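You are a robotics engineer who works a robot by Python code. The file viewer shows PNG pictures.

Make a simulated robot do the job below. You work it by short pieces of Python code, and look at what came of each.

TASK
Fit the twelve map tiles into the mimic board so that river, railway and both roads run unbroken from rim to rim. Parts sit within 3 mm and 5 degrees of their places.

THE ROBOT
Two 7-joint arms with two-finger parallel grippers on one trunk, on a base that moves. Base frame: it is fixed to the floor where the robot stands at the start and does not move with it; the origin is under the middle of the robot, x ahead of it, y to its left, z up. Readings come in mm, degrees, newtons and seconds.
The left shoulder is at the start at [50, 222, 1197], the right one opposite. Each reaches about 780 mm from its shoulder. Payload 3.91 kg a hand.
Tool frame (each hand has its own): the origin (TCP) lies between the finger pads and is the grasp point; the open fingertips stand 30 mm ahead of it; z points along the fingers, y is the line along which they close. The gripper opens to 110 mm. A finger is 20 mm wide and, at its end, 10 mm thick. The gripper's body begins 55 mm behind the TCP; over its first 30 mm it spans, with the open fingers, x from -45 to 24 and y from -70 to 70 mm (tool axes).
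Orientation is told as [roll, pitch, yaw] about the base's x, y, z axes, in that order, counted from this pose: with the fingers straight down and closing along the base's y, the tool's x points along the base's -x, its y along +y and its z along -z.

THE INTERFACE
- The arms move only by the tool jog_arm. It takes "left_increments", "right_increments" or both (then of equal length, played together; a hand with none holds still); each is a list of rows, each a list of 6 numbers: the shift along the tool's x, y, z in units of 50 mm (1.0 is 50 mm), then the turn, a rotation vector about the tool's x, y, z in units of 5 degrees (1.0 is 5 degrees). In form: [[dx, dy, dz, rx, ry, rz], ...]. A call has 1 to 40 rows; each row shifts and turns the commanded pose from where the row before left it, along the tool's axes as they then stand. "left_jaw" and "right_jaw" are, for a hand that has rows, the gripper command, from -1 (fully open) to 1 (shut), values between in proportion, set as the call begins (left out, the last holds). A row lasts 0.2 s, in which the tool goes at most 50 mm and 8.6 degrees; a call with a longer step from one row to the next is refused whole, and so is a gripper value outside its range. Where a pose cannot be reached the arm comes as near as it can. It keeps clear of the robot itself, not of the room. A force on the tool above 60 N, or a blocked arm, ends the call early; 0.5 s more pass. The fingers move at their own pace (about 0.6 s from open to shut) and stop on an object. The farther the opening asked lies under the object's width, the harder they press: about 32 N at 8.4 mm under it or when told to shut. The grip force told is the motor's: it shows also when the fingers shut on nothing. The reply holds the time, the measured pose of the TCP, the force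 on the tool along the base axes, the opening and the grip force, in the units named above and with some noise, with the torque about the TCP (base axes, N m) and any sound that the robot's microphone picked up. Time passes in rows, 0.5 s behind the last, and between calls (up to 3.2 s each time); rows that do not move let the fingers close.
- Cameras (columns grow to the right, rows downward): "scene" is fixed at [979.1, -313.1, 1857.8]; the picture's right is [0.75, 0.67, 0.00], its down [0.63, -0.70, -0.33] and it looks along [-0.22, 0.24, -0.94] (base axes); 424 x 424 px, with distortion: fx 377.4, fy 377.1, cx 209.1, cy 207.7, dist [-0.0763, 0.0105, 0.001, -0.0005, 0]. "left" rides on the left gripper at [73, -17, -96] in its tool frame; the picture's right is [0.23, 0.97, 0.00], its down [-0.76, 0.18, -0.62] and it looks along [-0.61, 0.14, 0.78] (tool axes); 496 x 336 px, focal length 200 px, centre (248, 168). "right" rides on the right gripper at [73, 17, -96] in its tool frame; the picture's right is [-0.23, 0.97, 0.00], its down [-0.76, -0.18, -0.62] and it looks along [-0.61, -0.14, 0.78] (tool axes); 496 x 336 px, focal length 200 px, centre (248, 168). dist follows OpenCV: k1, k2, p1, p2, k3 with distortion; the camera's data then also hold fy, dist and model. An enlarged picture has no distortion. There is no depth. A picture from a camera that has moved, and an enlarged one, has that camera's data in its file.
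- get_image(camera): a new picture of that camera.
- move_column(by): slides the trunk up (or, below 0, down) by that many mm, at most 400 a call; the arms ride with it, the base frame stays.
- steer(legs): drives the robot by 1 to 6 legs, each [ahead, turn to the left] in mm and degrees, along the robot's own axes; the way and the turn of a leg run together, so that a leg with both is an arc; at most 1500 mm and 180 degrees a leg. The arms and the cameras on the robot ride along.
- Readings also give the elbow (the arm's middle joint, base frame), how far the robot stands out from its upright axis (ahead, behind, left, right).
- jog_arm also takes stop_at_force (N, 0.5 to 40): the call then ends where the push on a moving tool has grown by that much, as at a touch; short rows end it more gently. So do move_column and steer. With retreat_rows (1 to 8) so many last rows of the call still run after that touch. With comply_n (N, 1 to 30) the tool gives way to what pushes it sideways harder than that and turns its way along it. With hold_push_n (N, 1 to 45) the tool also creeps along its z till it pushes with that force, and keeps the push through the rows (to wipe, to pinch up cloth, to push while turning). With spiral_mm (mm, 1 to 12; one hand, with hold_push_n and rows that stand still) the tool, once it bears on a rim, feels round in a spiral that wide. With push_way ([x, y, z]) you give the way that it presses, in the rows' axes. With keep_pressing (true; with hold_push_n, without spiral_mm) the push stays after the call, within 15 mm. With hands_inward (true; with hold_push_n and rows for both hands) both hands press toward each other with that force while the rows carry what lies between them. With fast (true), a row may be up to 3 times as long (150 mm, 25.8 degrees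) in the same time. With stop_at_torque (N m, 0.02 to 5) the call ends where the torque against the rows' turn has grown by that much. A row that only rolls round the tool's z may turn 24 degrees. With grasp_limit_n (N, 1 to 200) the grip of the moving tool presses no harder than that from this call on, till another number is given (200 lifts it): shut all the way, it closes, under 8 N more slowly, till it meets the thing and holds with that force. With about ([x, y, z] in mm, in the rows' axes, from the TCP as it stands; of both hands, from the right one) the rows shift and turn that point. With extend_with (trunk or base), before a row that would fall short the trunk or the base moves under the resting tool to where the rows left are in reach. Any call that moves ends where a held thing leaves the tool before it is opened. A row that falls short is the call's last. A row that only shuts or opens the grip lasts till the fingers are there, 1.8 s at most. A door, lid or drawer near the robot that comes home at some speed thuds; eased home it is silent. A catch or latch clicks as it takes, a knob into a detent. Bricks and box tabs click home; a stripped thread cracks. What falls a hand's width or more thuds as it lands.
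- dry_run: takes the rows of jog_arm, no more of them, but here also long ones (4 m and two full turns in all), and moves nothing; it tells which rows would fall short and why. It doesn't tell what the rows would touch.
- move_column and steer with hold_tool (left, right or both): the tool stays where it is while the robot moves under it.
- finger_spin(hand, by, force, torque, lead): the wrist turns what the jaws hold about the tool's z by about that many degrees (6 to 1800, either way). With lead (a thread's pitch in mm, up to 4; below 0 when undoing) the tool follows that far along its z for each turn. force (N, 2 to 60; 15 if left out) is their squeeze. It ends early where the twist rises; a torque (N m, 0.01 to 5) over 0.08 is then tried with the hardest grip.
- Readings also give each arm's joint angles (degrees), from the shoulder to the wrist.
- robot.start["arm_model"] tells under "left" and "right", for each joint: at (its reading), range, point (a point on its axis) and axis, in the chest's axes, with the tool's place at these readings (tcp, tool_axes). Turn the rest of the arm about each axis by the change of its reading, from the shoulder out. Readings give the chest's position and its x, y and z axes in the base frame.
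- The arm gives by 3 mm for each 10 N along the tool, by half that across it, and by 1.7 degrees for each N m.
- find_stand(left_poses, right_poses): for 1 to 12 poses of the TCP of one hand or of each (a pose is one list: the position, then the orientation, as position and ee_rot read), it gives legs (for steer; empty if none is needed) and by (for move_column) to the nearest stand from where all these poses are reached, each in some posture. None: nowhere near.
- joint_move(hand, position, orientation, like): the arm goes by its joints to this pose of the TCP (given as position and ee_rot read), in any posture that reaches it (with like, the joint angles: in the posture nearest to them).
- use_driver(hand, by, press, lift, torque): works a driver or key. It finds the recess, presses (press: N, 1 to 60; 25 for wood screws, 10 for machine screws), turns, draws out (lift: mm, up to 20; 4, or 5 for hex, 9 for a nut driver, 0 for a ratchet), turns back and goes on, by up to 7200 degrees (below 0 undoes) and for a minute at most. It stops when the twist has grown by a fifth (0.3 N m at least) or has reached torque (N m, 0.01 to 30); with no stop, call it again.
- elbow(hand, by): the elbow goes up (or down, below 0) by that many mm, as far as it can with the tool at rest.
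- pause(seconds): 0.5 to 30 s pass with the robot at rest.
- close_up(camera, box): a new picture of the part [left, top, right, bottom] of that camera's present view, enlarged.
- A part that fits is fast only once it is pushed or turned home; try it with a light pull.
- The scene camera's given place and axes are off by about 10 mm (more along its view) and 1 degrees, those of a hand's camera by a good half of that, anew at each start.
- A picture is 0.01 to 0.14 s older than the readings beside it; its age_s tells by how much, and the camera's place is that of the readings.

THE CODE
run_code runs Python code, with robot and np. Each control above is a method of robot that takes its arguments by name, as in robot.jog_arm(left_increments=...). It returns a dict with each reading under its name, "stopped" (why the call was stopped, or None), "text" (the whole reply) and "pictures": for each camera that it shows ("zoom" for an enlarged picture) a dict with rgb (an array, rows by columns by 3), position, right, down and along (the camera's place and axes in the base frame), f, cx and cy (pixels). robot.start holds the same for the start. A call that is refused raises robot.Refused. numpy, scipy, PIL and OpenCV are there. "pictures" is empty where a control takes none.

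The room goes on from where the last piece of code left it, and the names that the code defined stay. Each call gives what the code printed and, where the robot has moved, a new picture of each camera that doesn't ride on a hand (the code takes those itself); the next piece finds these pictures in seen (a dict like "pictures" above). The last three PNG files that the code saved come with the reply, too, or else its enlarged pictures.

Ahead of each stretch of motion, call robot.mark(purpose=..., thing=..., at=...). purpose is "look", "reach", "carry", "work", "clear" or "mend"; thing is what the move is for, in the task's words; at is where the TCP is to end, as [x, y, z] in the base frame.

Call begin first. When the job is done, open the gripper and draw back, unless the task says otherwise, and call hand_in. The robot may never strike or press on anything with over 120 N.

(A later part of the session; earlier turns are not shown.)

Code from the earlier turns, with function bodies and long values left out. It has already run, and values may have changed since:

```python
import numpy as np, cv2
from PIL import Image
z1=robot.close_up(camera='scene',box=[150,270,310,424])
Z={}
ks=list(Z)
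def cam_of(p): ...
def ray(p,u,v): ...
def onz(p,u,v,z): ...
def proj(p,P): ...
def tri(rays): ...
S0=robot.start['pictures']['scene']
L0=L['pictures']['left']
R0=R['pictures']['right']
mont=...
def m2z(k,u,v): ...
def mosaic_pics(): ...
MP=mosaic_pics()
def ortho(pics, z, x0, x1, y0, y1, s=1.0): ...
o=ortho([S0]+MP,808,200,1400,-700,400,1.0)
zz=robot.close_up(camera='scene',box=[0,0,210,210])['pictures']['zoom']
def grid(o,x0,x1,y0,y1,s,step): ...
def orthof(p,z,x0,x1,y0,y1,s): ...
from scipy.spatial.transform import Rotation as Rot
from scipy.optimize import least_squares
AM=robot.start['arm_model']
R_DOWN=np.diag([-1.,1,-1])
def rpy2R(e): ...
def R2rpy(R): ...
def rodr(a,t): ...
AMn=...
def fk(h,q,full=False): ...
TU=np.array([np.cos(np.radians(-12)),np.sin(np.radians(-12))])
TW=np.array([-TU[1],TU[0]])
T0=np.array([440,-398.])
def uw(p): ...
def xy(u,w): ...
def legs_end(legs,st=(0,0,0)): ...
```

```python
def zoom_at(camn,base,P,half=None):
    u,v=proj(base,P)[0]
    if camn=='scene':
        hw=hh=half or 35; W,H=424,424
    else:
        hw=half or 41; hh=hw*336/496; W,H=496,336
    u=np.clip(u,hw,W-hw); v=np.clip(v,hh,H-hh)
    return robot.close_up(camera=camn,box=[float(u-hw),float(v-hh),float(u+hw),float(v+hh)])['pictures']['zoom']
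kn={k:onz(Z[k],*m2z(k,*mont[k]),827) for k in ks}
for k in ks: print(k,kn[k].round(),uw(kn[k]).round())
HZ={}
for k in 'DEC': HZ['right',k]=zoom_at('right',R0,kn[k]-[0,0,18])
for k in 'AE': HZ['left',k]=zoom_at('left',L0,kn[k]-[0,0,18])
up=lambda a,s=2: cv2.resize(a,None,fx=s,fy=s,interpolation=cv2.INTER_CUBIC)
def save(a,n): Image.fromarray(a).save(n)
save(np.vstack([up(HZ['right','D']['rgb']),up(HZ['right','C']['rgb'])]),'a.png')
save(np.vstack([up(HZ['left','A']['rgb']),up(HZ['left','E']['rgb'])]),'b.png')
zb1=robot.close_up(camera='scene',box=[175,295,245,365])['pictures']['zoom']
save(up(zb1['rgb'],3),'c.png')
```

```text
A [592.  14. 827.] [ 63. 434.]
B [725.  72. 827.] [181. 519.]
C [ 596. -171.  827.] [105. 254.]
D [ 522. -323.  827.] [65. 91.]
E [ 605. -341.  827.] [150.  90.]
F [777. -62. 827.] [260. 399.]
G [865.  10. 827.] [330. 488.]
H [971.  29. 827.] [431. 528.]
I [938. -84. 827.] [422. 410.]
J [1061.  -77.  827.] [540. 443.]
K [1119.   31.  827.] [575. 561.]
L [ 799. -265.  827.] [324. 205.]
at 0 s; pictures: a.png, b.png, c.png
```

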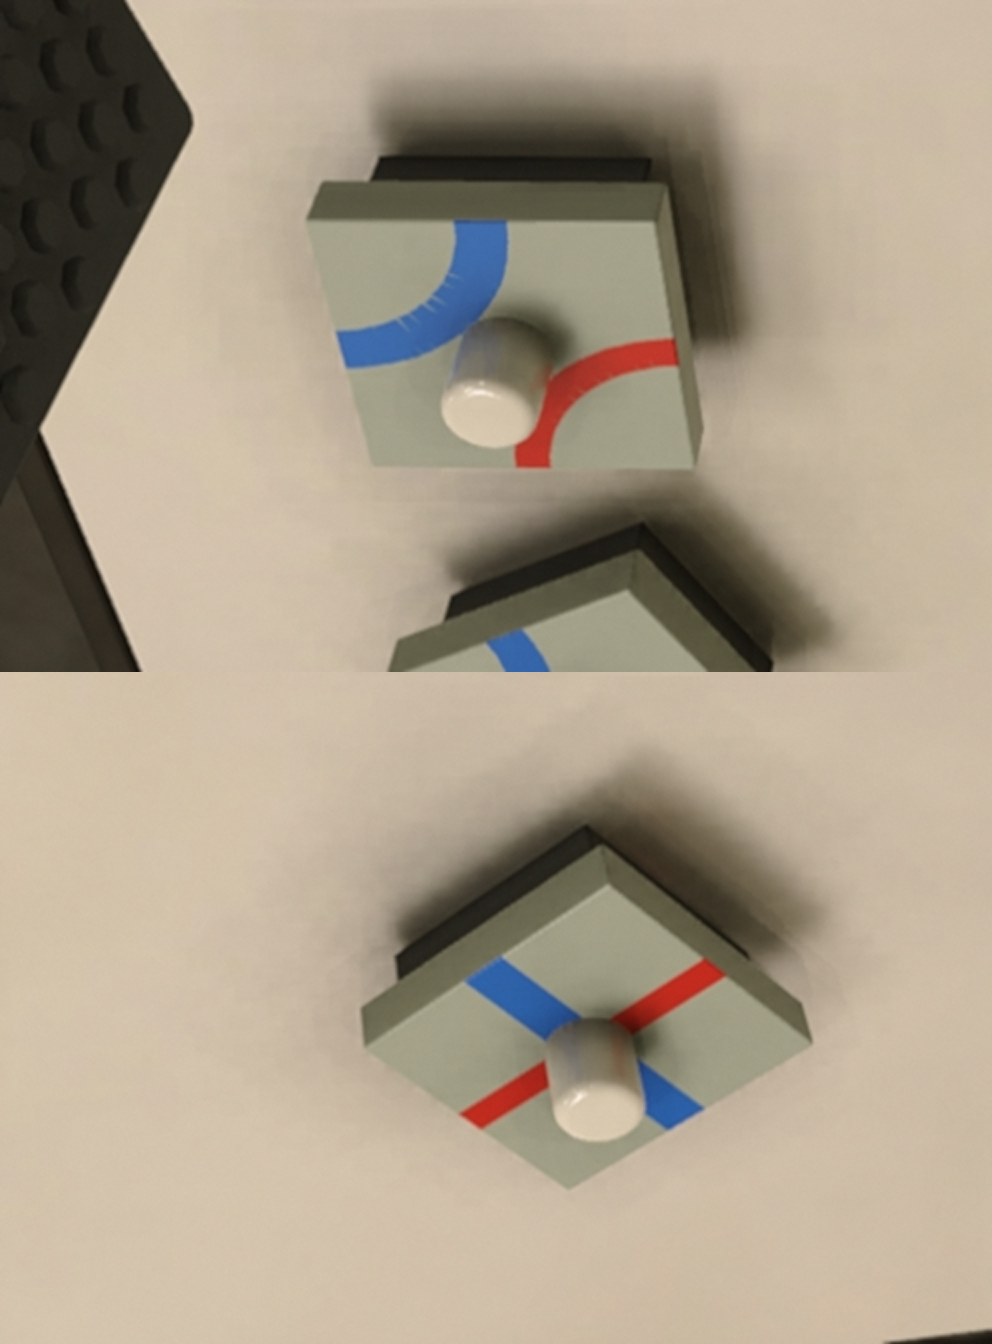

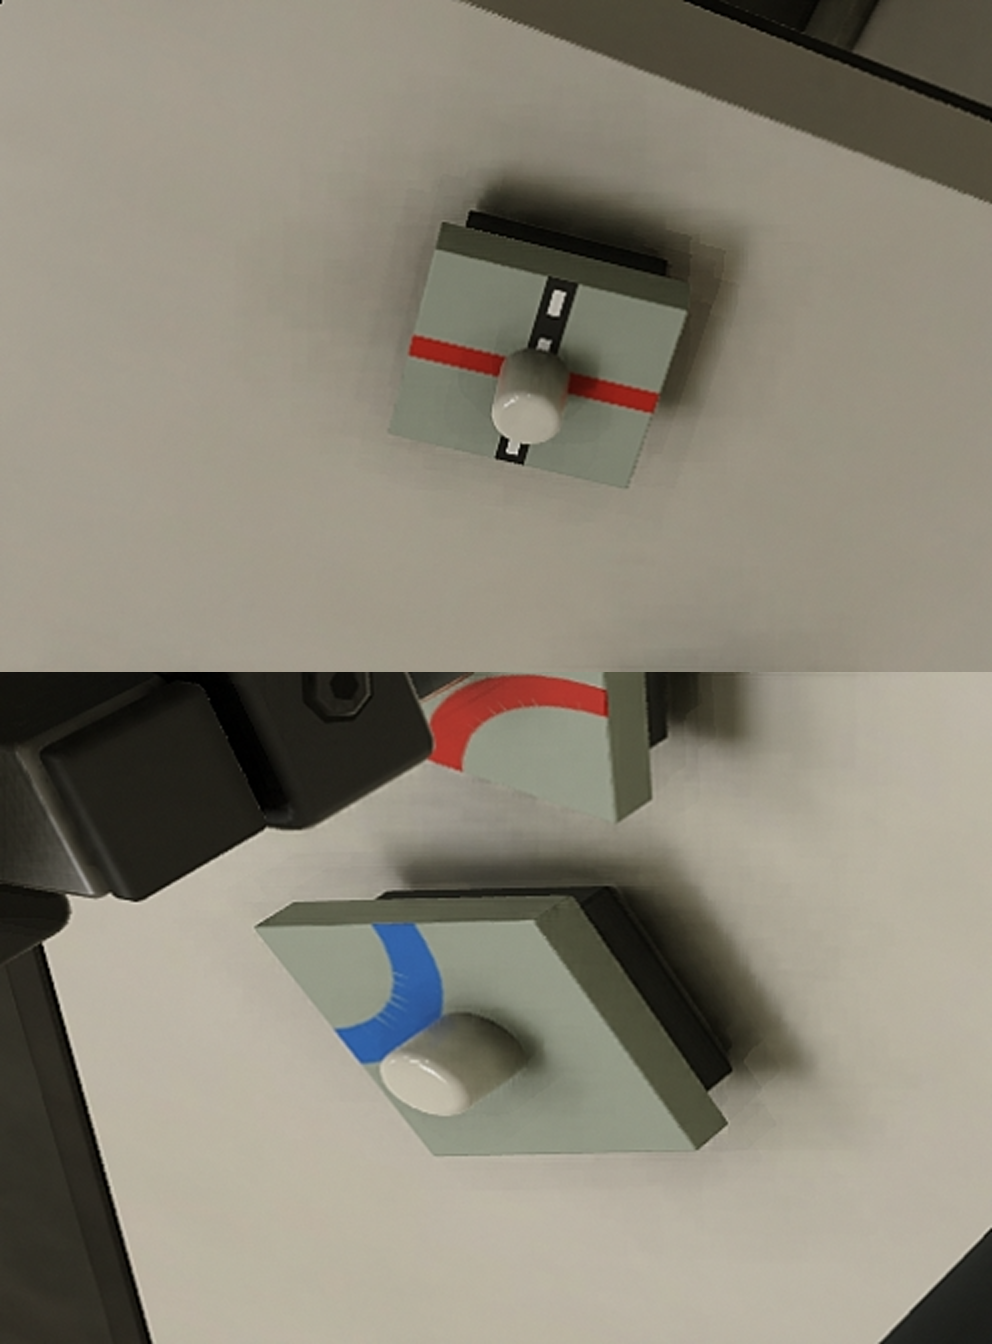

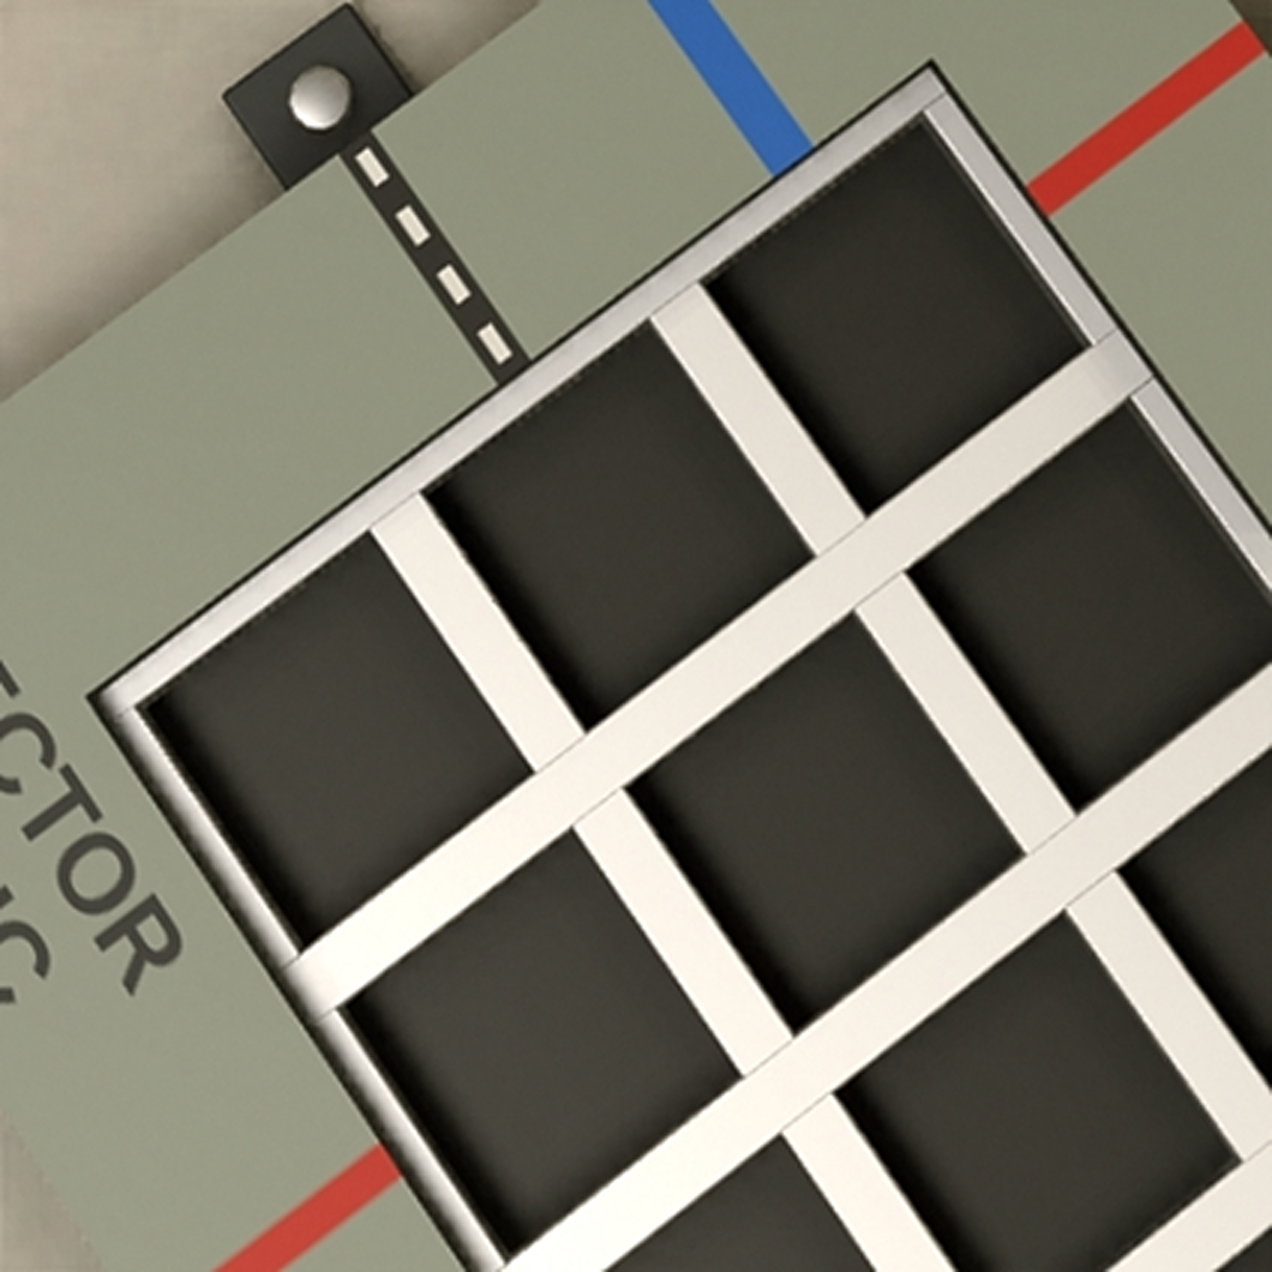

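```python
from scipy.ndimage import map_coordinates, gaussian_filter1d
def Rz(d): t=np.radians(d); return np.array([[np.cos(t),-np.sin(t),0],[np.sin(t),np.cos(t),0],[0,0,1]])
def samp(img,uv):
    u=(uv[...,0]-.5).astype(np.float32); v=(uv[...,1]-.5).astype(np.float32)
    sh=u.shape
    return cv2.remap(img.astype(np.float32),u.reshape(sh[0],-1),v.reshape(sh[0],-1),cv2.INTER_LINEAR,borderMode=cv2.BORDER_REPLICATE).reshape(sh+(3,))
def meas(p,segs,rng=4,n=10,trim=.08,ming=2.5,sig=None):
    """segs: (N,2,3) world. returns list of (seg idx,u,v,strength)"""
    out=[]; H,W=p['rgb'].shape[:2]; img=p['rgb'].astype(np.float32)
    st=.25; offs=np.arange(-rng-3,rng+3.01,st)
    for i,(A,B) in enumerate(segs):
        if min((A-p['position'])@p['along'],(B-p['position'])@p['along'])<10: continue
        a,b=proj(p,np.array([A,B])); Ln=np.linalg.norm(b-a)
        if Ln<4: continue
        t=(b-a)/Ln; nn=np.array([-t[1],t[0]])
        c=a+np.outer(np.linspace(trim,1-trim,n),b-a)
        ok=(c[:,0]>rng+4)&(c[:,0]<W-rng-4)&(c[:,1]>rng+4)&(c[:,1]<H-rng-4); c=c[ok]
        if not len(c): continue
        hw=np.clip(Ln/n/2,.5,4)
        g=c[:,None,None,:]+offs[None,:,None,None]*nn+np.linspace(-hw,hw,5)[None,None,:,None]*t
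        pr=samp(img,g).mean(2)
        d=gaussian_filter1d(pr,.8/st,axis=1,order=1)/st
        # brightness and chroma
        gm=np.sqrt(d.mean(2)**2+4*((d-d.mean(2,keepdims=True))**2).sum(2))
        w=np.exp(-.5*(offs/(sig or rng))**2)*(abs(offs)<=rng)
        for j in range(len(c)):
            s=gm[j]; pk=np.where((s[1:-1]>=s[:-2])&(s[1:-1]>s[2:]))[0]+1
            if not len(pk): continue
            sc=np.sqrt(s[pk])*w[pk]; m=pk[np.argmax(sc)]
            if sc.max()<=0 or s[m]<ming: continue
            den=s[m-1]-2*s[m]+s[m+1]; o=offs[m]+(st*.5*(s[m-1]-s[m+1])/den if den<0 else 0)
            q=c[j]+o*nn; out.append((i,q[0],q[1],s[m]))
    return np.array(out).reshape(-1,4)
def eres(p,segs,ob):
    if not len(ob): return np.zeros(0)
    uv=proj(p,segs.reshape(-1,3)).reshape(-1,2,2)[ob[:,0].astype(int)]
    t=uv[:,1]-uv[:,0]; t/=np.linalg.norm(t,axis=1,keepdims=True); d=ob[:,1:3]-uv[:,0]
    return d[:,1]*t[:,0]-d[:,0]*t[:,1]
SQ=np.array([[1,-1],[1,1],[-1,1],[-1,-1]],float)
def square(a,z): 
    P=np.c_[SQ*a,np.full(4,z)]; return np.stack([P,np.roll(P,-1,0)],1)   # sides: +x,+y,-x,-y
def place(segs,pos,R): return segs@R.T+np.array(pos)
def draw(p,segs,ob=None,s=2,col=(255,0,255)):
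    im=up(p['rgb'],s).copy()
    for A,B in segs:
        a,b=proj(p,np.array([A,B]))*s-.5
        if np.abs([a,b]).max()<1e4: cv2.line(im,tuple((a*16).astype(int)),tuple((b*16).astype(int)),col,1,cv2.LINE_AA,4)
    if ob is not None:
        for o in ob: cv2.circle(im,(int((o[1]*s-.5)*16),int((o[2]*s-.5)*16)),24,(0,255,255),-1,cv2.LINE_AA,4)
    return im
psi0=dict(K=0,J=-22,H=-5,I=-83,G=145,B=-65,A=-2,C=32,F=-8,D=170,E=15,L=-65)
cell=dict(K=(0,0),J=(0,1),C=(0,2),A=(1,0),D=(1,1),E=(1,2),B=(2,0),F=(2,1),H=(2,2),I=(3,0),G=(3,1),L=(3,2))
ZT=808
def rect(p,pos,R,half=32,s=4):
    g=(np.arange(int(2*half*s))+.5)/s-half; X,Y=np.meshgrid(g,-g)
    P=np.stack([X.ravel(),Y.ravel(),np.zeros(X.size)],1)@R.T+pos
    return np.clip(samp(p['rgb'],proj(p,P).reshape(X.shape+(2,))),0,255).astype(np.uint8)
TS={}; SOB={}
for k in ks:
    x=np.array([kn[k][0],kn[k][1],psi0[k],25.5])
    f=lambda x: place(square(x[3],0),[x[0],x[1],ZT],Rz(x[2]))
    for rng in (5,4,3,2,2):
        ob=meas(Z[k],f(x),rng,n=14)
        r=least_squares(lambda x: np.r_[eres(Z[k],f(x),ob),(x[3]-25.5)*(3 if rng>3 else 0)],x,loss='cauchy',f_scale=.4 if rng<4 else 1); x=r.x
    TS[k]=x; SOB[k]=ob; print(k,x.round(2),len(ob),np.median(abs(r.fun)).round(2))
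M=np.zeros((3*224,4*224,3),np.uint8)
for k,(r_,c_) in cell.items():
    M[(2-c_)*224:(3-c_)*224,r_*224:(r_+1)*224]=rect(Z[k],np.array([*TS[k][:2],ZT]),Rz(TS[k][2]),28)
save(M,'a.png')
save(rect(z1['pictures']['zoom'],np.array([1032,-305,808.]),Rz(-12),170,3),'b.png')
```

```text
A [590.49  14.8   -4.49  26.18] 56 0.3
B [725.05  71.68 -65.3   25.24] 44 0.13
C [ 595.41 -170.86   33.42   26.  ] 56 0.2
D [ 522.09 -322.66  166.85   25.39] 42 0.07
E [ 605.77 -340.88   14.55   24.93] 42 0.08
F [776.55 -59.86  -9.48  25.01] 56 0.23
G [864.69  12.62 147.22  25.06] 56 0.22
H [971.81  31.44  -6.03  25.1 ] 56 0.16
I [938.31 -82.31 -81.86  25.12] 56 0.07
J [1061.71  -75.99  -22.24   25.14] 56 0.16
K [1120.1    30.77    1.35   25.16] 44 0.07
L [ 797.88 -264.43  -64.85   24.99] 56 0.13
at 0 s; pictures: a.png, b.png
```

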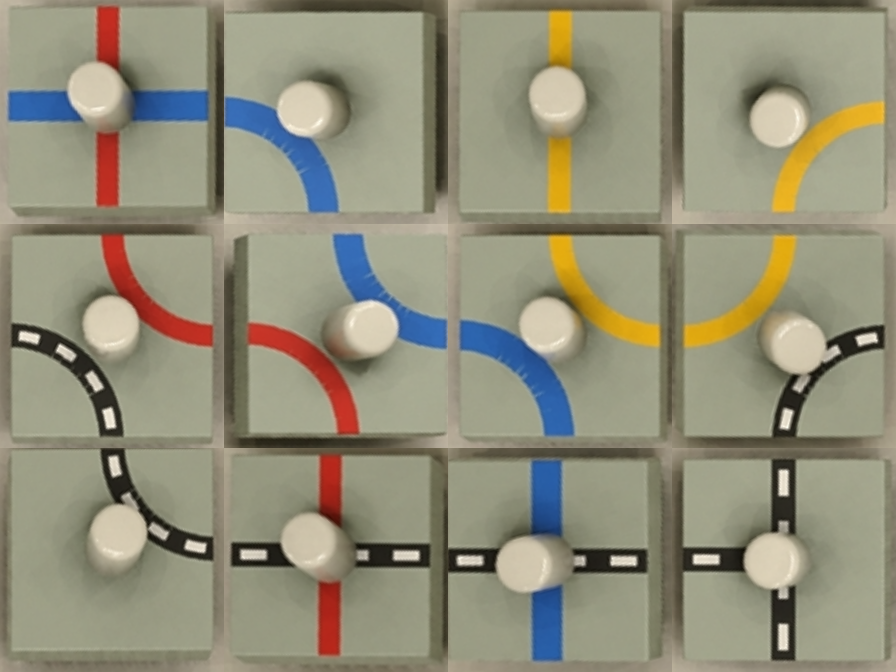

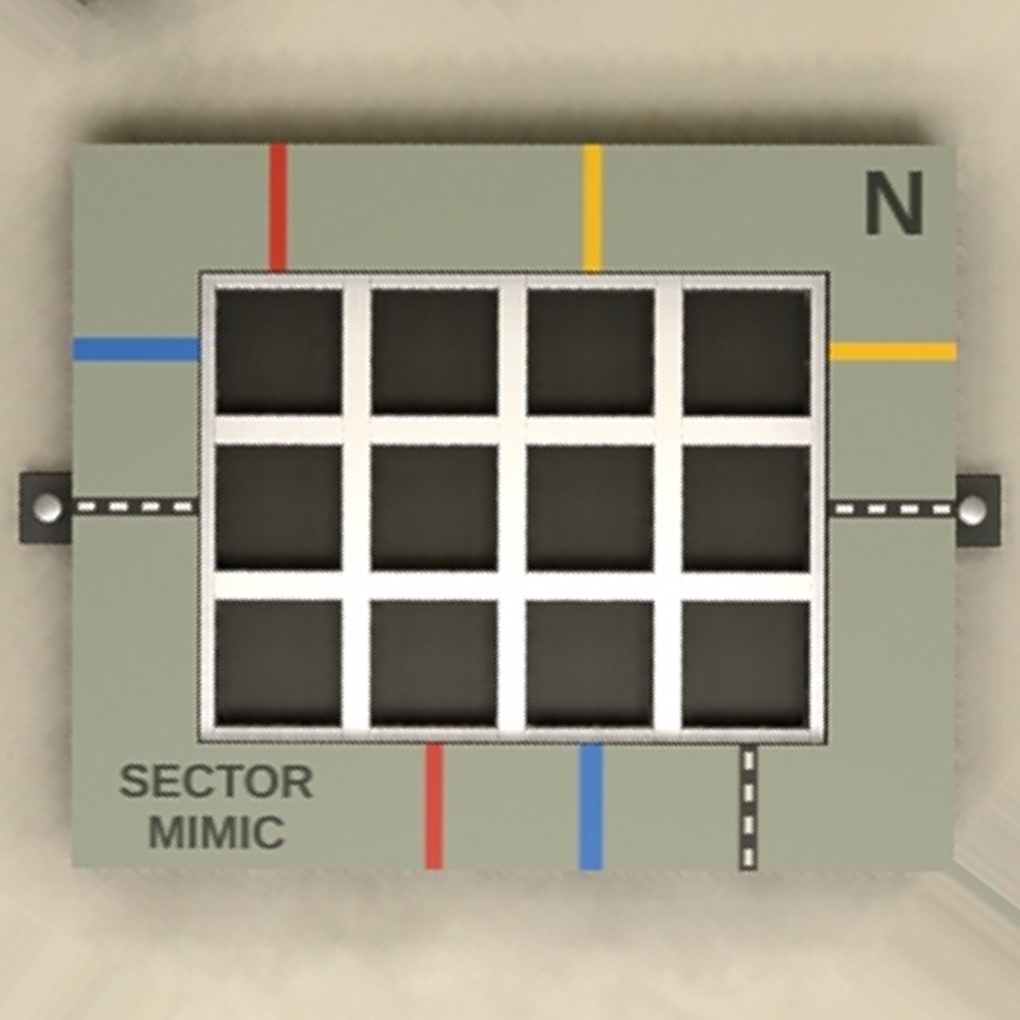

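```python
def tool_of(r,h): return np.array(r[h+'_position'],float), rpy2R(r[h+'_ee_rot'])
CAMT={'left':dict(t=np.array([73,-17,-96.]),),'right':dict(t=np.array([73,17,-96.]))}
for h,p in (('left',L0),('right',R0)):
    P,Rt=tool_of(robot.start,h)
    Rc=np.array([p['right'],p['down'],p['along']]).T
    print(h,Rt.T@(p['position']-P),(Rt.T@Rc).T.round(4))
FZ={}
for h,p in (('left',L0),('right',R0)):
    P,Rt=tool_of(robot.start,h)
    ims=[]
    for sgn in (-1,1):
        z=zoom_at(h,p,P+Rt@np.array([0,sgn*57,15]),62); FZ[h,sgn]=z
        segs=np.array([[[10,sgn*55,30],[-10,sgn*55,30]],[[10,sgn*55,30],[10,sgn*55,-10]],[[-10,sgn*55,30],[-10,sgn*55,-10]],[[10,sgn*55,30],[10,sgn*65,30]]],float)
        zz=dict(z); zz['rgb']=(255*(z['rgb']/255.)**.6).astype(np.uint8)
        ims.append(draw(zz,place(segs,P,Rt)))
    save(np.vstack(ims),'a.png' if h=='left' else 'b.png')
```

```text
left [ 73.83818008 -17.45985408 -96.70189583] [[ 0.2271  0.9739  0.0036]
 [-0.7604  0.1797 -0.6241]
 [-0.6084  0.1389  0.7813]]
right [ 72.69923975  18.22720687 -96.92703167] [[-0.2298  0.9732  0.0014]
 [-0.7626 -0.1791 -0.6216]
 [-0.6047 -0.1439  0.7834]]
at 0 s; pictures: a.png, b.png
```

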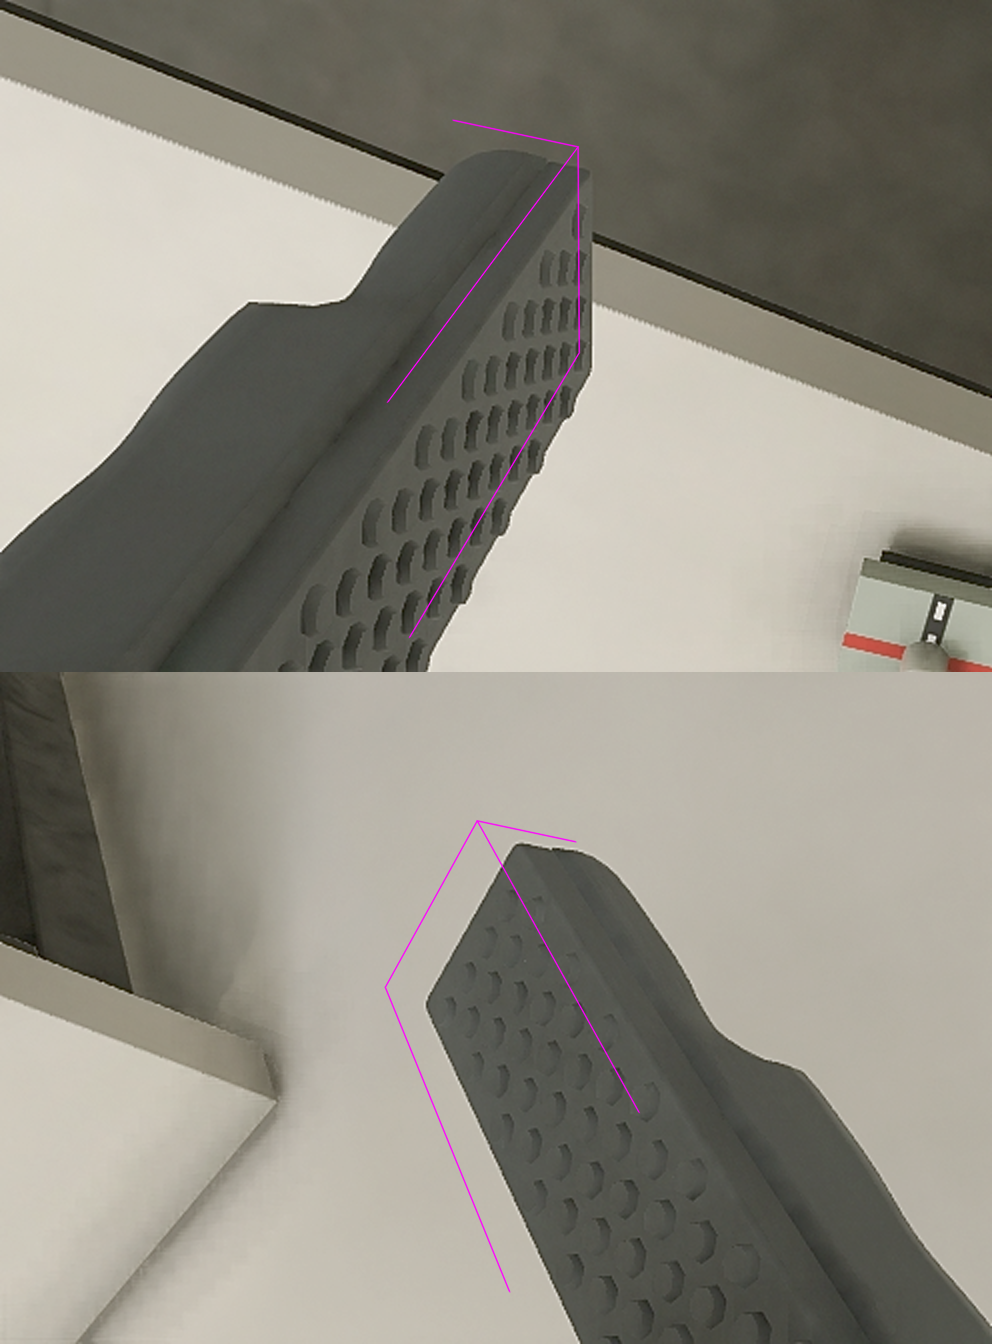

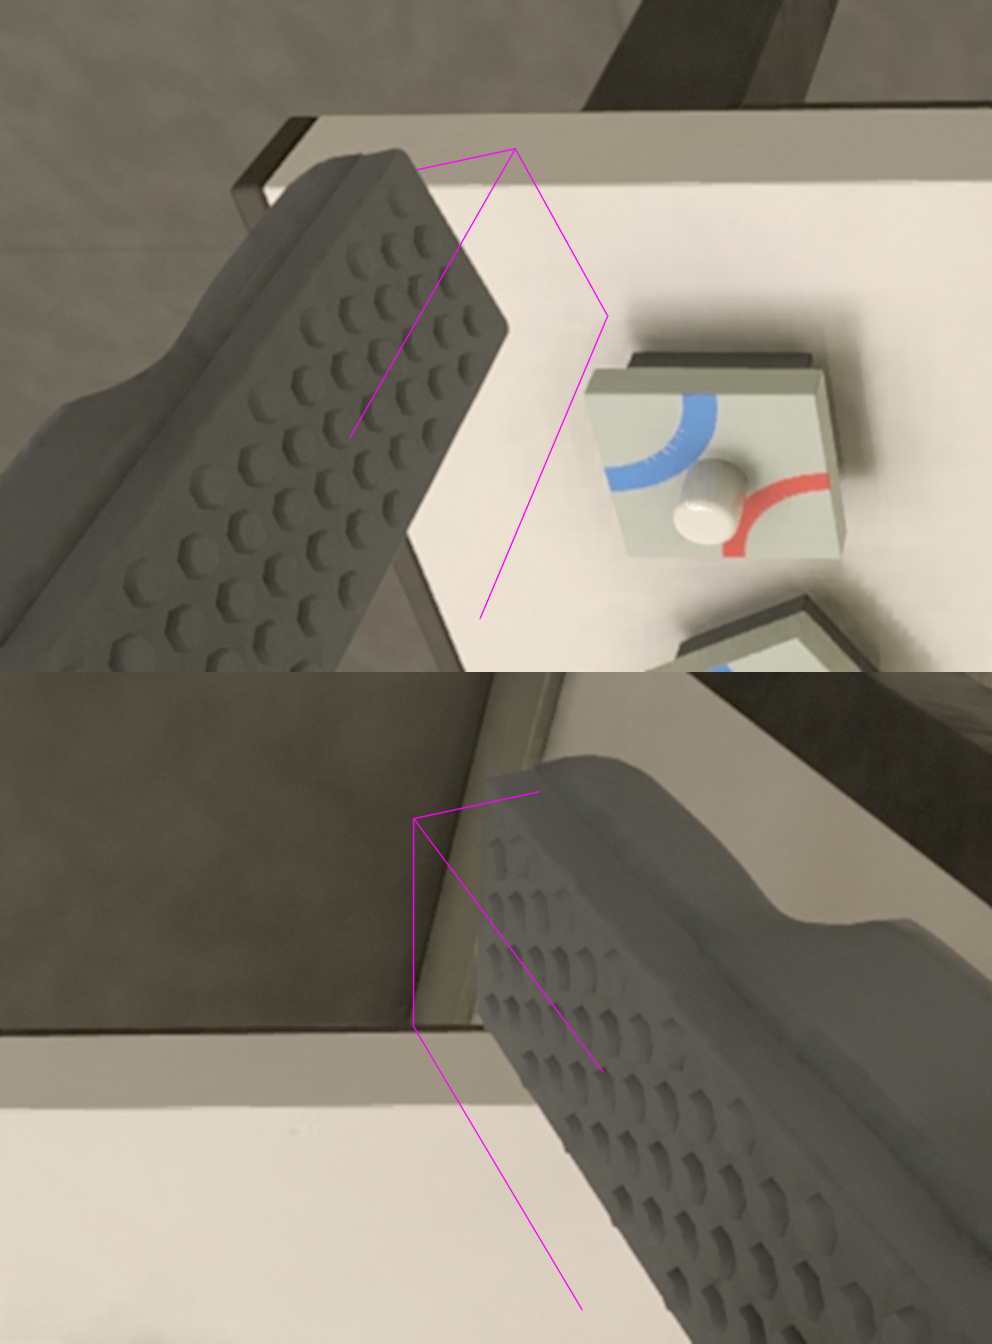

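```python
def orthon(M):
    U,_,Vt=np.linalg.svd(M); return U@Vt
def nomcam(h):
    s=1 if h=='left' else -1
    r=np.array([s*.2285,.9735,0]); a=np.array([-.6065,s*.1414,.7824]); a/=np.linalg.norm(a); r-=a*(r@a); r/=np.linalg.norm(r)
    return np.array([73.2,-s*17.3,-96.4]),np.array([r,np.cross(a,r),a]).T
NOM={h:nomcam(h) for h in ('left','right')}
def pose_of(p): return np.array(p['position'],float),orthon(np.array([p['right'],p['down'],p['along']]).T)
def withpose(p,t,Rc,fs=0):
    q=dict(p); q['position']=t; q['right'],q['down'],q['along']=Rc.T
    if fs:
        q['f']=p['f']*(1+fs)
        if 'fy' in p: q['fy']=p['fy']*(1+fs)
    return q
def corr(p,c):   # c: shift (camera axes, mm), rotvec (deg), focal
    t,Rc=pose_of(p)
    return withpose(p,t+Rc@c[:3],Rc@Rot.from_rotvec(np.radians(c[3:6])).as_matrix(),c[6] if len(c)>6 else 0)
def intool(p,h): return withpose(p,*NOM[h])
def tool_from_pic(p,h):
    t,Rc=pose_of(p); Rt=Rc@NOM[h][1].T; return t-Rt@NOM[h][0],Rt
def meas_top(p,pos,R,a=25.05,rin=3.,rout=2.5,skip=None,ming=3):
    """first edge from inside of a tile's top face; seg idx as in square()"""
    out=[]; H,W=p['rgb'].shape[:2]; img=p['rgb'].astype(np.float32)
    ss=np.r_[np.linspace(-21.5,-7.5,7),np.linspace(7.5,21.5,7)]
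    for i,(nx,ny) in enumerate([(1,0),(0,1),(-1,0),(0,-1)]):
        n3=R@np.array([nx,ny,0.]); t3=R@np.array([-ny,nx,0.])
        for s in ss:
            C=pos+n3*a+t3*s
            if skip is not None and skip(C): continue
            c,c1,c2=proj(p,np.array([C,C+t3,C+n3])); t=c1-c; lt=np.linalg.norm(t); t/=lt
            nn=np.array([-t[1],t[0]]); k=(c2-c)@nn
            if k<0: nn=-nn;k=-k
            offs=np.arange(-rin*k-3,rout*k+3,.25)
            g=c+offs[:,None,None]*nn+np.linspace(-1,1,5)[None,:,None]*t*lt
            if g[...,0].min()<1 or g[...,0].max()>W-1 or g[...,1].min()<1 or g[...,1].max()>H-1: continue
            pr=samp(img,g).mean(1); d=gaussian_filter1d(pr,.9/.25,axis=0,order=1)*4
            gm=np.sqrt(d.mean(1)**2+4*((d-d.mean(1,keepdims=True))**2).sum(1))
            pk=np.where((gm[1:-1]>=gm[:-2])&(gm[1:-1]>gm[2:]))[0]+1
            pk=pk[(offs[pk]>-rin*k)&(offs[pk]<rout*k)]
            if not len(pk): continue
            pk=pk[gm[pk]>max(ming,.3*gm[pk].max())]
            if not len(pk): continue
            m=pk[0]; den=gm[m-1]-2*gm[m]+gm[m+1]; q=c+nn*(offs[m]+.125*(gm[m-1]-gm[m+1])/den)
            out.append((i,q[0],q[1],gm[m]))
    return np.array(out).reshape(-1,4)
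for k in ks:
    x=TS[k].copy(); x[3]=25.05
    f=lambda x: place(square(x[3],0),[x[0],x[1],ZT],Rz(x[2]))
    for it in range(3):
        ob=meas_top(Z[k],np.array([x[0],x[1],ZT]),Rz(x[2]),x[3],rin=4 if it==0 else 2,ming=2.5)
        r=least_squares(lambda x: eres(Z[k],f(x),ob),x,loss='cauchy',f_scale=.3); x=r.x
    TS[k]=x; SOB[k]=ob; print(k,x.round(2),len(ob),np.median(abs(r.fun)).round(2))
# hand views: manual corners (2x px) as start
HC={('right','D'):[(307,219),(655,220),(693,469),(373,465)],('right','C'):[(365,1046-672),(609,884-672),(812,1042-672),(569,1189-672)],
    ('left','A'):[(436,248),(686,310),(628,487),(389,433)],('left','E'):[(255,927-672),(535,920-672),(697,1150-672),(436,1156-672)]}
HOB={}
for (h,k),cs in HC.items():
    p=HZ[h,k]; P=np.array([onz(p,u/2,v/2,ZT) for u,v in cs]); c=P.mean(0)
    x=np.array([c[0],c[1],TS[k][2],np.linalg.norm(P-c,axis=1).mean()/2**.5])
    f=lambda x: place(square(x[3],0),[x[0],x[1],ZT],Rz(x[2]))
    for it in range(3):
        ob=meas_top(p,np.array([x[0],x[1],ZT]),Rz(x[2]),x[3],rin=2,rout=2,ming=2)
        r=least_squares(lambda x: eres(p,f(x),ob),x,loss='cauchy',f_scale=.3); x=r.x
    HOB[h,k]=ob; print(h,k,x.round(2),len(ob),np.median(abs(r.fun)).round(2))
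FC={('left',-1):[(590,171),(591,370)],('left',1):[(517,843-672),(426,1005-672)],('right',-1):[(403,148),(510,328)],('right',1):[(486,778-672),(478,1008-672)]}
for h in ('left','right'):
    def res(c):
        o=[]
        for s in (-1,1):
            o.append((proj(corr(intool(FZ[h,s],h),c),np.array([[10,s*55.5,30],[-10,s*55.5,30]]))-np.array(FC[h,s])/2).ravel())
        return np.r_[np.concatenate(o),c[:3]/[6,6,12],c[3:6]/.6]
    r=least_squares(res,np.zeros(6)); print(h,r.x.round(2),r.fun.round(1))
```

```text
A [589.07  15.91  -4.61  25.02] 56 0.11
B [723.83  74.35 -64.84  25.03] 56 0.12
C [ 593.86 -170.45   33.57   24.86] 56 0.12
D [ 519.03 -322.47  167.06   24.93] 56 0.16
E [ 602.83 -341.65   14.54   24.86] 56 0.19
F [776.56 -60.    -9.52  24.95] 56 0.16
G [864.68  12.56 147.21  25.04] 56 0.21
H [971.79  31.42  -5.99  25.12] 56 0.18
I [938.31 -82.32 -81.87  25.11] 56 0.1
J [1061.69  -76.02  -22.23   25.13] 56 0.19
K [1120.     33.3     1.54   25.2 ] 56 0.08
L [ 797.88 -264.42  -64.87   24.99] 56 0.13
right D [ 525.91 -322.64  166.86   26.93] 56 0.17
right C [ 609.64 -157.52   33.21   27.13] 56 0.08
left A [600.87  22.79  -4.89  25.92] 56 0.16
left E [ 615.79 -347.67   14.16   26.06] 56 0.17
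left [-1.24 -3.7   1.32 -0.6  -0.61  0.04] [-0.  -1.7  0.6  1.9  0.9 -1.1 -1.6  1.1 -0.2 -0.6  0.1 -1.  -1.   0.1]
right [ 1.14 -3.07 16.85 -0.77  0.59  0.13] [-1.2 -1.7  2.1  1.7  0.2 -1.8 -0.9  2.1  0.2 -0.5  1.4 -1.3  1.   0.2]
at 0 s; pictures: none, as the robot has not moved
```

```python
# board lattice in scene
def lattice(pitch,pk,cells=None):
    S=[]
    for r_ in range(4):
        for c_ in range(3):
            if cells is None or (r_,c_) in cells: S.append(square(pk,0)+[(r_-1.5)*pitch,(c_-1)*pitch,0])
    return np.concatenate(S)
BP=[robot.close_up(camera='scene',box=b)['pictures']['zoom'] for b in ([175,295,245,365],[205,295,275,365],[180,335,250,405],[208,335,278,405])]
xb=np.array([1033,-304.5,-12.2,52,21.2])
fb=lambda x: place(lattice(x[3],x[4]),[x[0],x[1],ZT],Rz(x[2]))
for rng in (5,3,2):
    BOB=[meas(p,fb(xb),rng,n=6,trim=.15,ming=10) for p in BP]
    r=least_squares(lambda x: np.concatenate([eres(p,fb(x),o) for p,o in zip(BP,BOB)]),xb,loss='cauchy',f_scale=.4); xb=r.x
print(xb.round(2),np.median(abs(r.fun)))
# fingertips in scene
zf1=robot.close_up(camera='scene',box=[80,15,150,85])['pictures']['zoom']
zf2=robot.close_up(camera='scene',box=[32,100,102,170])['pictures']['zoom']
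ims=[]
for h,z in (('left',zf1),('right',zf2)):
    P,Rt=tool_of(robot.start,h)
    segs=np.concatenate([np.array([[[10,s*55,30],[-10,s*55,30]],[[10,s*55,30],[10,s*55,-10]],[[-10,s*55,30],[-10,s*55,-10]]],float) for s in (-1,1)])
    zz_=dict(z); zz_['rgb']=(255*(z['rgb']/255.)**.6).astype(np.uint8)
    ims.append(draw(zz_,place(segs,P,Rt)))
save(np.hstack(ims),'a.png')
def ba0(x):
    cs,cl,cr=x[:6],x[6:12],x[12:18]; z,a=x[18:20]; T=x[20:].reshape(12,3); C={'left':cl,'right':cr}
    o=[]
    for i,k in enumerate(ks):
        sg=place(square(a,0),[T[i,0],T[i,1],z],Rz(T[i,2]))
        o.append(eres(corr(Z[k],cs),sg,SOB[k])/.5)
        for h in C:
            if (h,k) in HOB: o.append(eres(corr(HZ[h,k],C[h]),sg,HOB[h,k])/.5)
    for h in C:
        for s in (-1,1):
            o.append((proj(corr(intool(FZ[h,s],h),C[h]),np.array([[9.8,s*55.5,30],[-9.8,s*55.5,30]]))-np.array(FC[h,s])/2).ravel()/2)
        o.append(C[h]/[5,5,12,.6,.6,.6])
    o.append(cs/[8,8,20,1,1,1])
    return np.concatenate(o)
x0=np.r_[np.zeros(6),[-1.2,-3.7,1.3,-.6,-.6,0],[1.1,-3,16.8,-.8,.6,.1],810,25,np.array([TS[k][:3] for k in ks]).ravel()]
r=least_squares(ba0,x0,loss='soft_l1',x_scale='jac'); X0=r.x
sd=np.sqrt(np.diag(np.linalg.inv(r.jac.T@r.jac)))
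np.set_printoptions(suppress=True,linewidth=160)
print(X0[:20].round(2)); print(sd[:20].round(2)); print(X0[20:].reshape(12,3).round(1)); print(np.median(abs(r.fun)),r.fun[-34:].round(1))
```

```text
[1032.8  -304.62  -12.15   51.97   21.35] 0.1067505992864568
[  8.81 -12.45  18.24   0.19  -0.69   0.28  -4.01  -0.83   2.04   0.57   0.36   0.24   4.92  -1.03  17.6    0.21  -0.84  -0.2  821.83  24.4 ]
[2.   2.41 2.3  0.11 0.08 0.11 0.28 0.33 0.44 0.08 0.08 0.08 0.32 0.31 0.4  0.08 0.11 0.09 0.97 0.06]
[[ 580.9   21.4   -5.1]
 [ 713.    77.6  -65.2]
 [ 585.  -160.5   33.2]
 [ 511.  -309.2  166.8]
 [ 593.4 -328.    14.5]
 [ 764.3  -53.2   -9.6]
 [ 850.5   16.9  147. ]
 [ 954.8   34.8   -6.2]
 [ 922.1  -75.6  -82. ]
 [1042.1  -69.8  -22.3]
 [1098.7   35.9    1.4]
 [ 784.8 -252.6  -64.9]]
0.28023427240204946 [ 0.4 -1.1 -0.2  0.6  0.2 -0.3 -0.5  0.5 -0.8 -0.2  0.2  0.9  0.6  0.4 -0.2 -0.4  0.9  0.7 -0.4 -1.   0.2  1.   1.  -0.2  1.5  0.4 -1.4 -0.3  1.1 -1.6  0.9
  0.2 -0.7  0.3]
at 0 s; pictures: a.png
```

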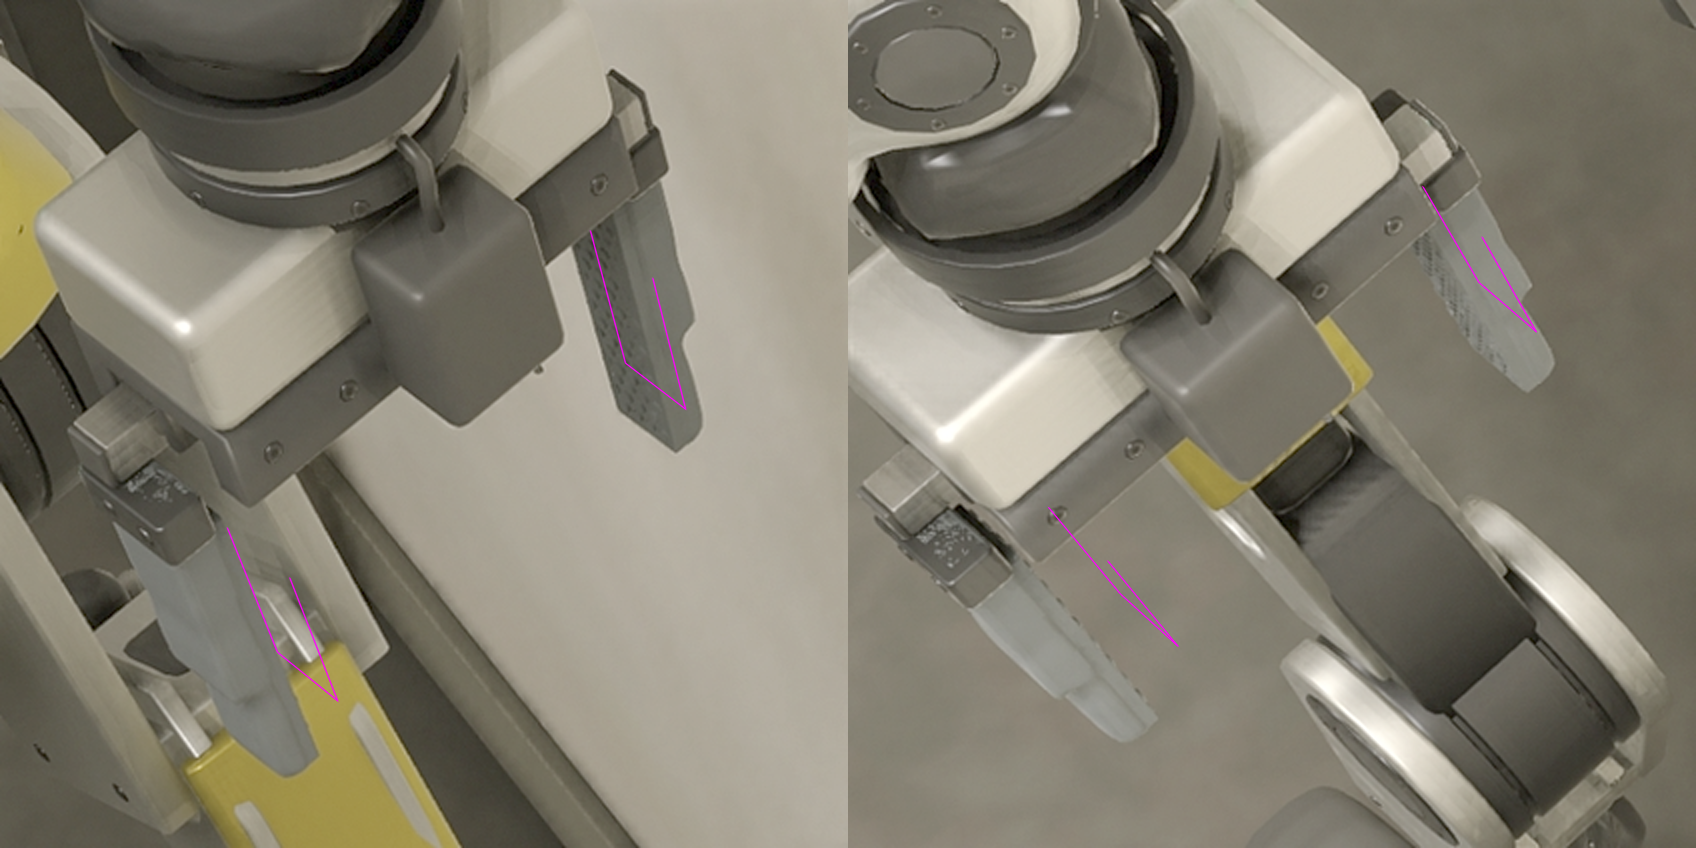

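```python
SF=[(zf1,'left',[9.8,55.5,30],(619,408)),(zf1,'left',[-9.8,55.5,30],(676,452)),(zf1,'left',[-9.8,-55.5,30],(318,758)),(zf2,'right',[-9.8,-55.5,30],(1157-848,719)),(zf2,'right',[-9.8,55.5,30],(1528-848,392))]
def sfres(cs):
    o=[]
    for z,h,q,uv in SF:
        P,Rt=tool_of(robot.start,h); o.append((proj(corr(z,cs),P+Rt@np.array(q))[0]-np.array(uv)/2)/2)
    return np.concatenate(o)
print(sfres(X0[:6]).round(1)*2)
r=least_squares(lambda x: np.r_[ba0(x),sfres(x[:6])],X0,loss='soft_l1',x_scale='jac'); X0=r.x
print(X0[:20].round(2)); print(X0[20:].reshape(12,3).round(1)); print(np.median(abs(r.fun)),r.fun[-44:].round(1))
CS=X0[:6].copy()
zc=corr(zz,CS)
def ony(p,u,v,y=0):
    o,d=ray(p,u,v); return o+d*(y-o[1])/d[1]
def sym(p,a,b):
    # mirrored pair: a on the right (y<0), b on the left
    o1,d1=ray(p,*a); o2,d2=ray(p,*b); M=np.array([1,-1,1]); return tri([(o1,d1),(o2*M,d2*M)])
zp=robot.close_up(camera='scene',box=[0,5,100,105])['pictures']['zoom']
zz_=(255*(zp['rgb']/255.)**.7).astype(np.uint8)
save(up(zz_,3),'a.png')
```

```text
[-0.2 -0.   1.2  0.6  2.4 -1.2  2.8 -0.8  0.   0.2]
[  9.36 -13.04  18.47   0.16  -0.71   0.28  -4.05  -0.84   2.07   0.56   0.38   0.24   4.87  -1.    17.64   0.23  -0.8   -0.19 821.74  24.4 ]
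[[ 581.    21.5   -5.1]
 [ 713.1   77.7  -65.2]
 [ 585.1 -160.3   33.2]
 [ 511.1 -309.   166.8]
 [ 593.5 -327.8   14.5]
 [ 764.4  -53.1   -9.6]
 [ 850.5   17.1  147. ]
 [ 954.9   34.9   -6.2]
 [ 922.2  -75.4  -82. ]
 [1042.2  -69.6  -22.3]
 [1098.7   36.1    1.4]
 [ 784.9 -252.5  -64.9]]
0.2827616362359331 [ 0.3 -1.1 -0.3  0.6  0.2 -0.3 -0.5  0.5 -0.8 -0.2  0.2  0.9  0.6  0.4 -0.4 -0.4  0.7  0.7 -0.5 -1.   0.2  1.   1.  -0.2  1.5  0.4 -1.3 -0.3  1.2 -1.6  0.9
  0.2 -0.7  0.3 -0.4 -0.1  0.3  0.2  0.9 -0.6  1.1 -0.3 -0.2  0.2]
at 0 s; pictures: a.png
```

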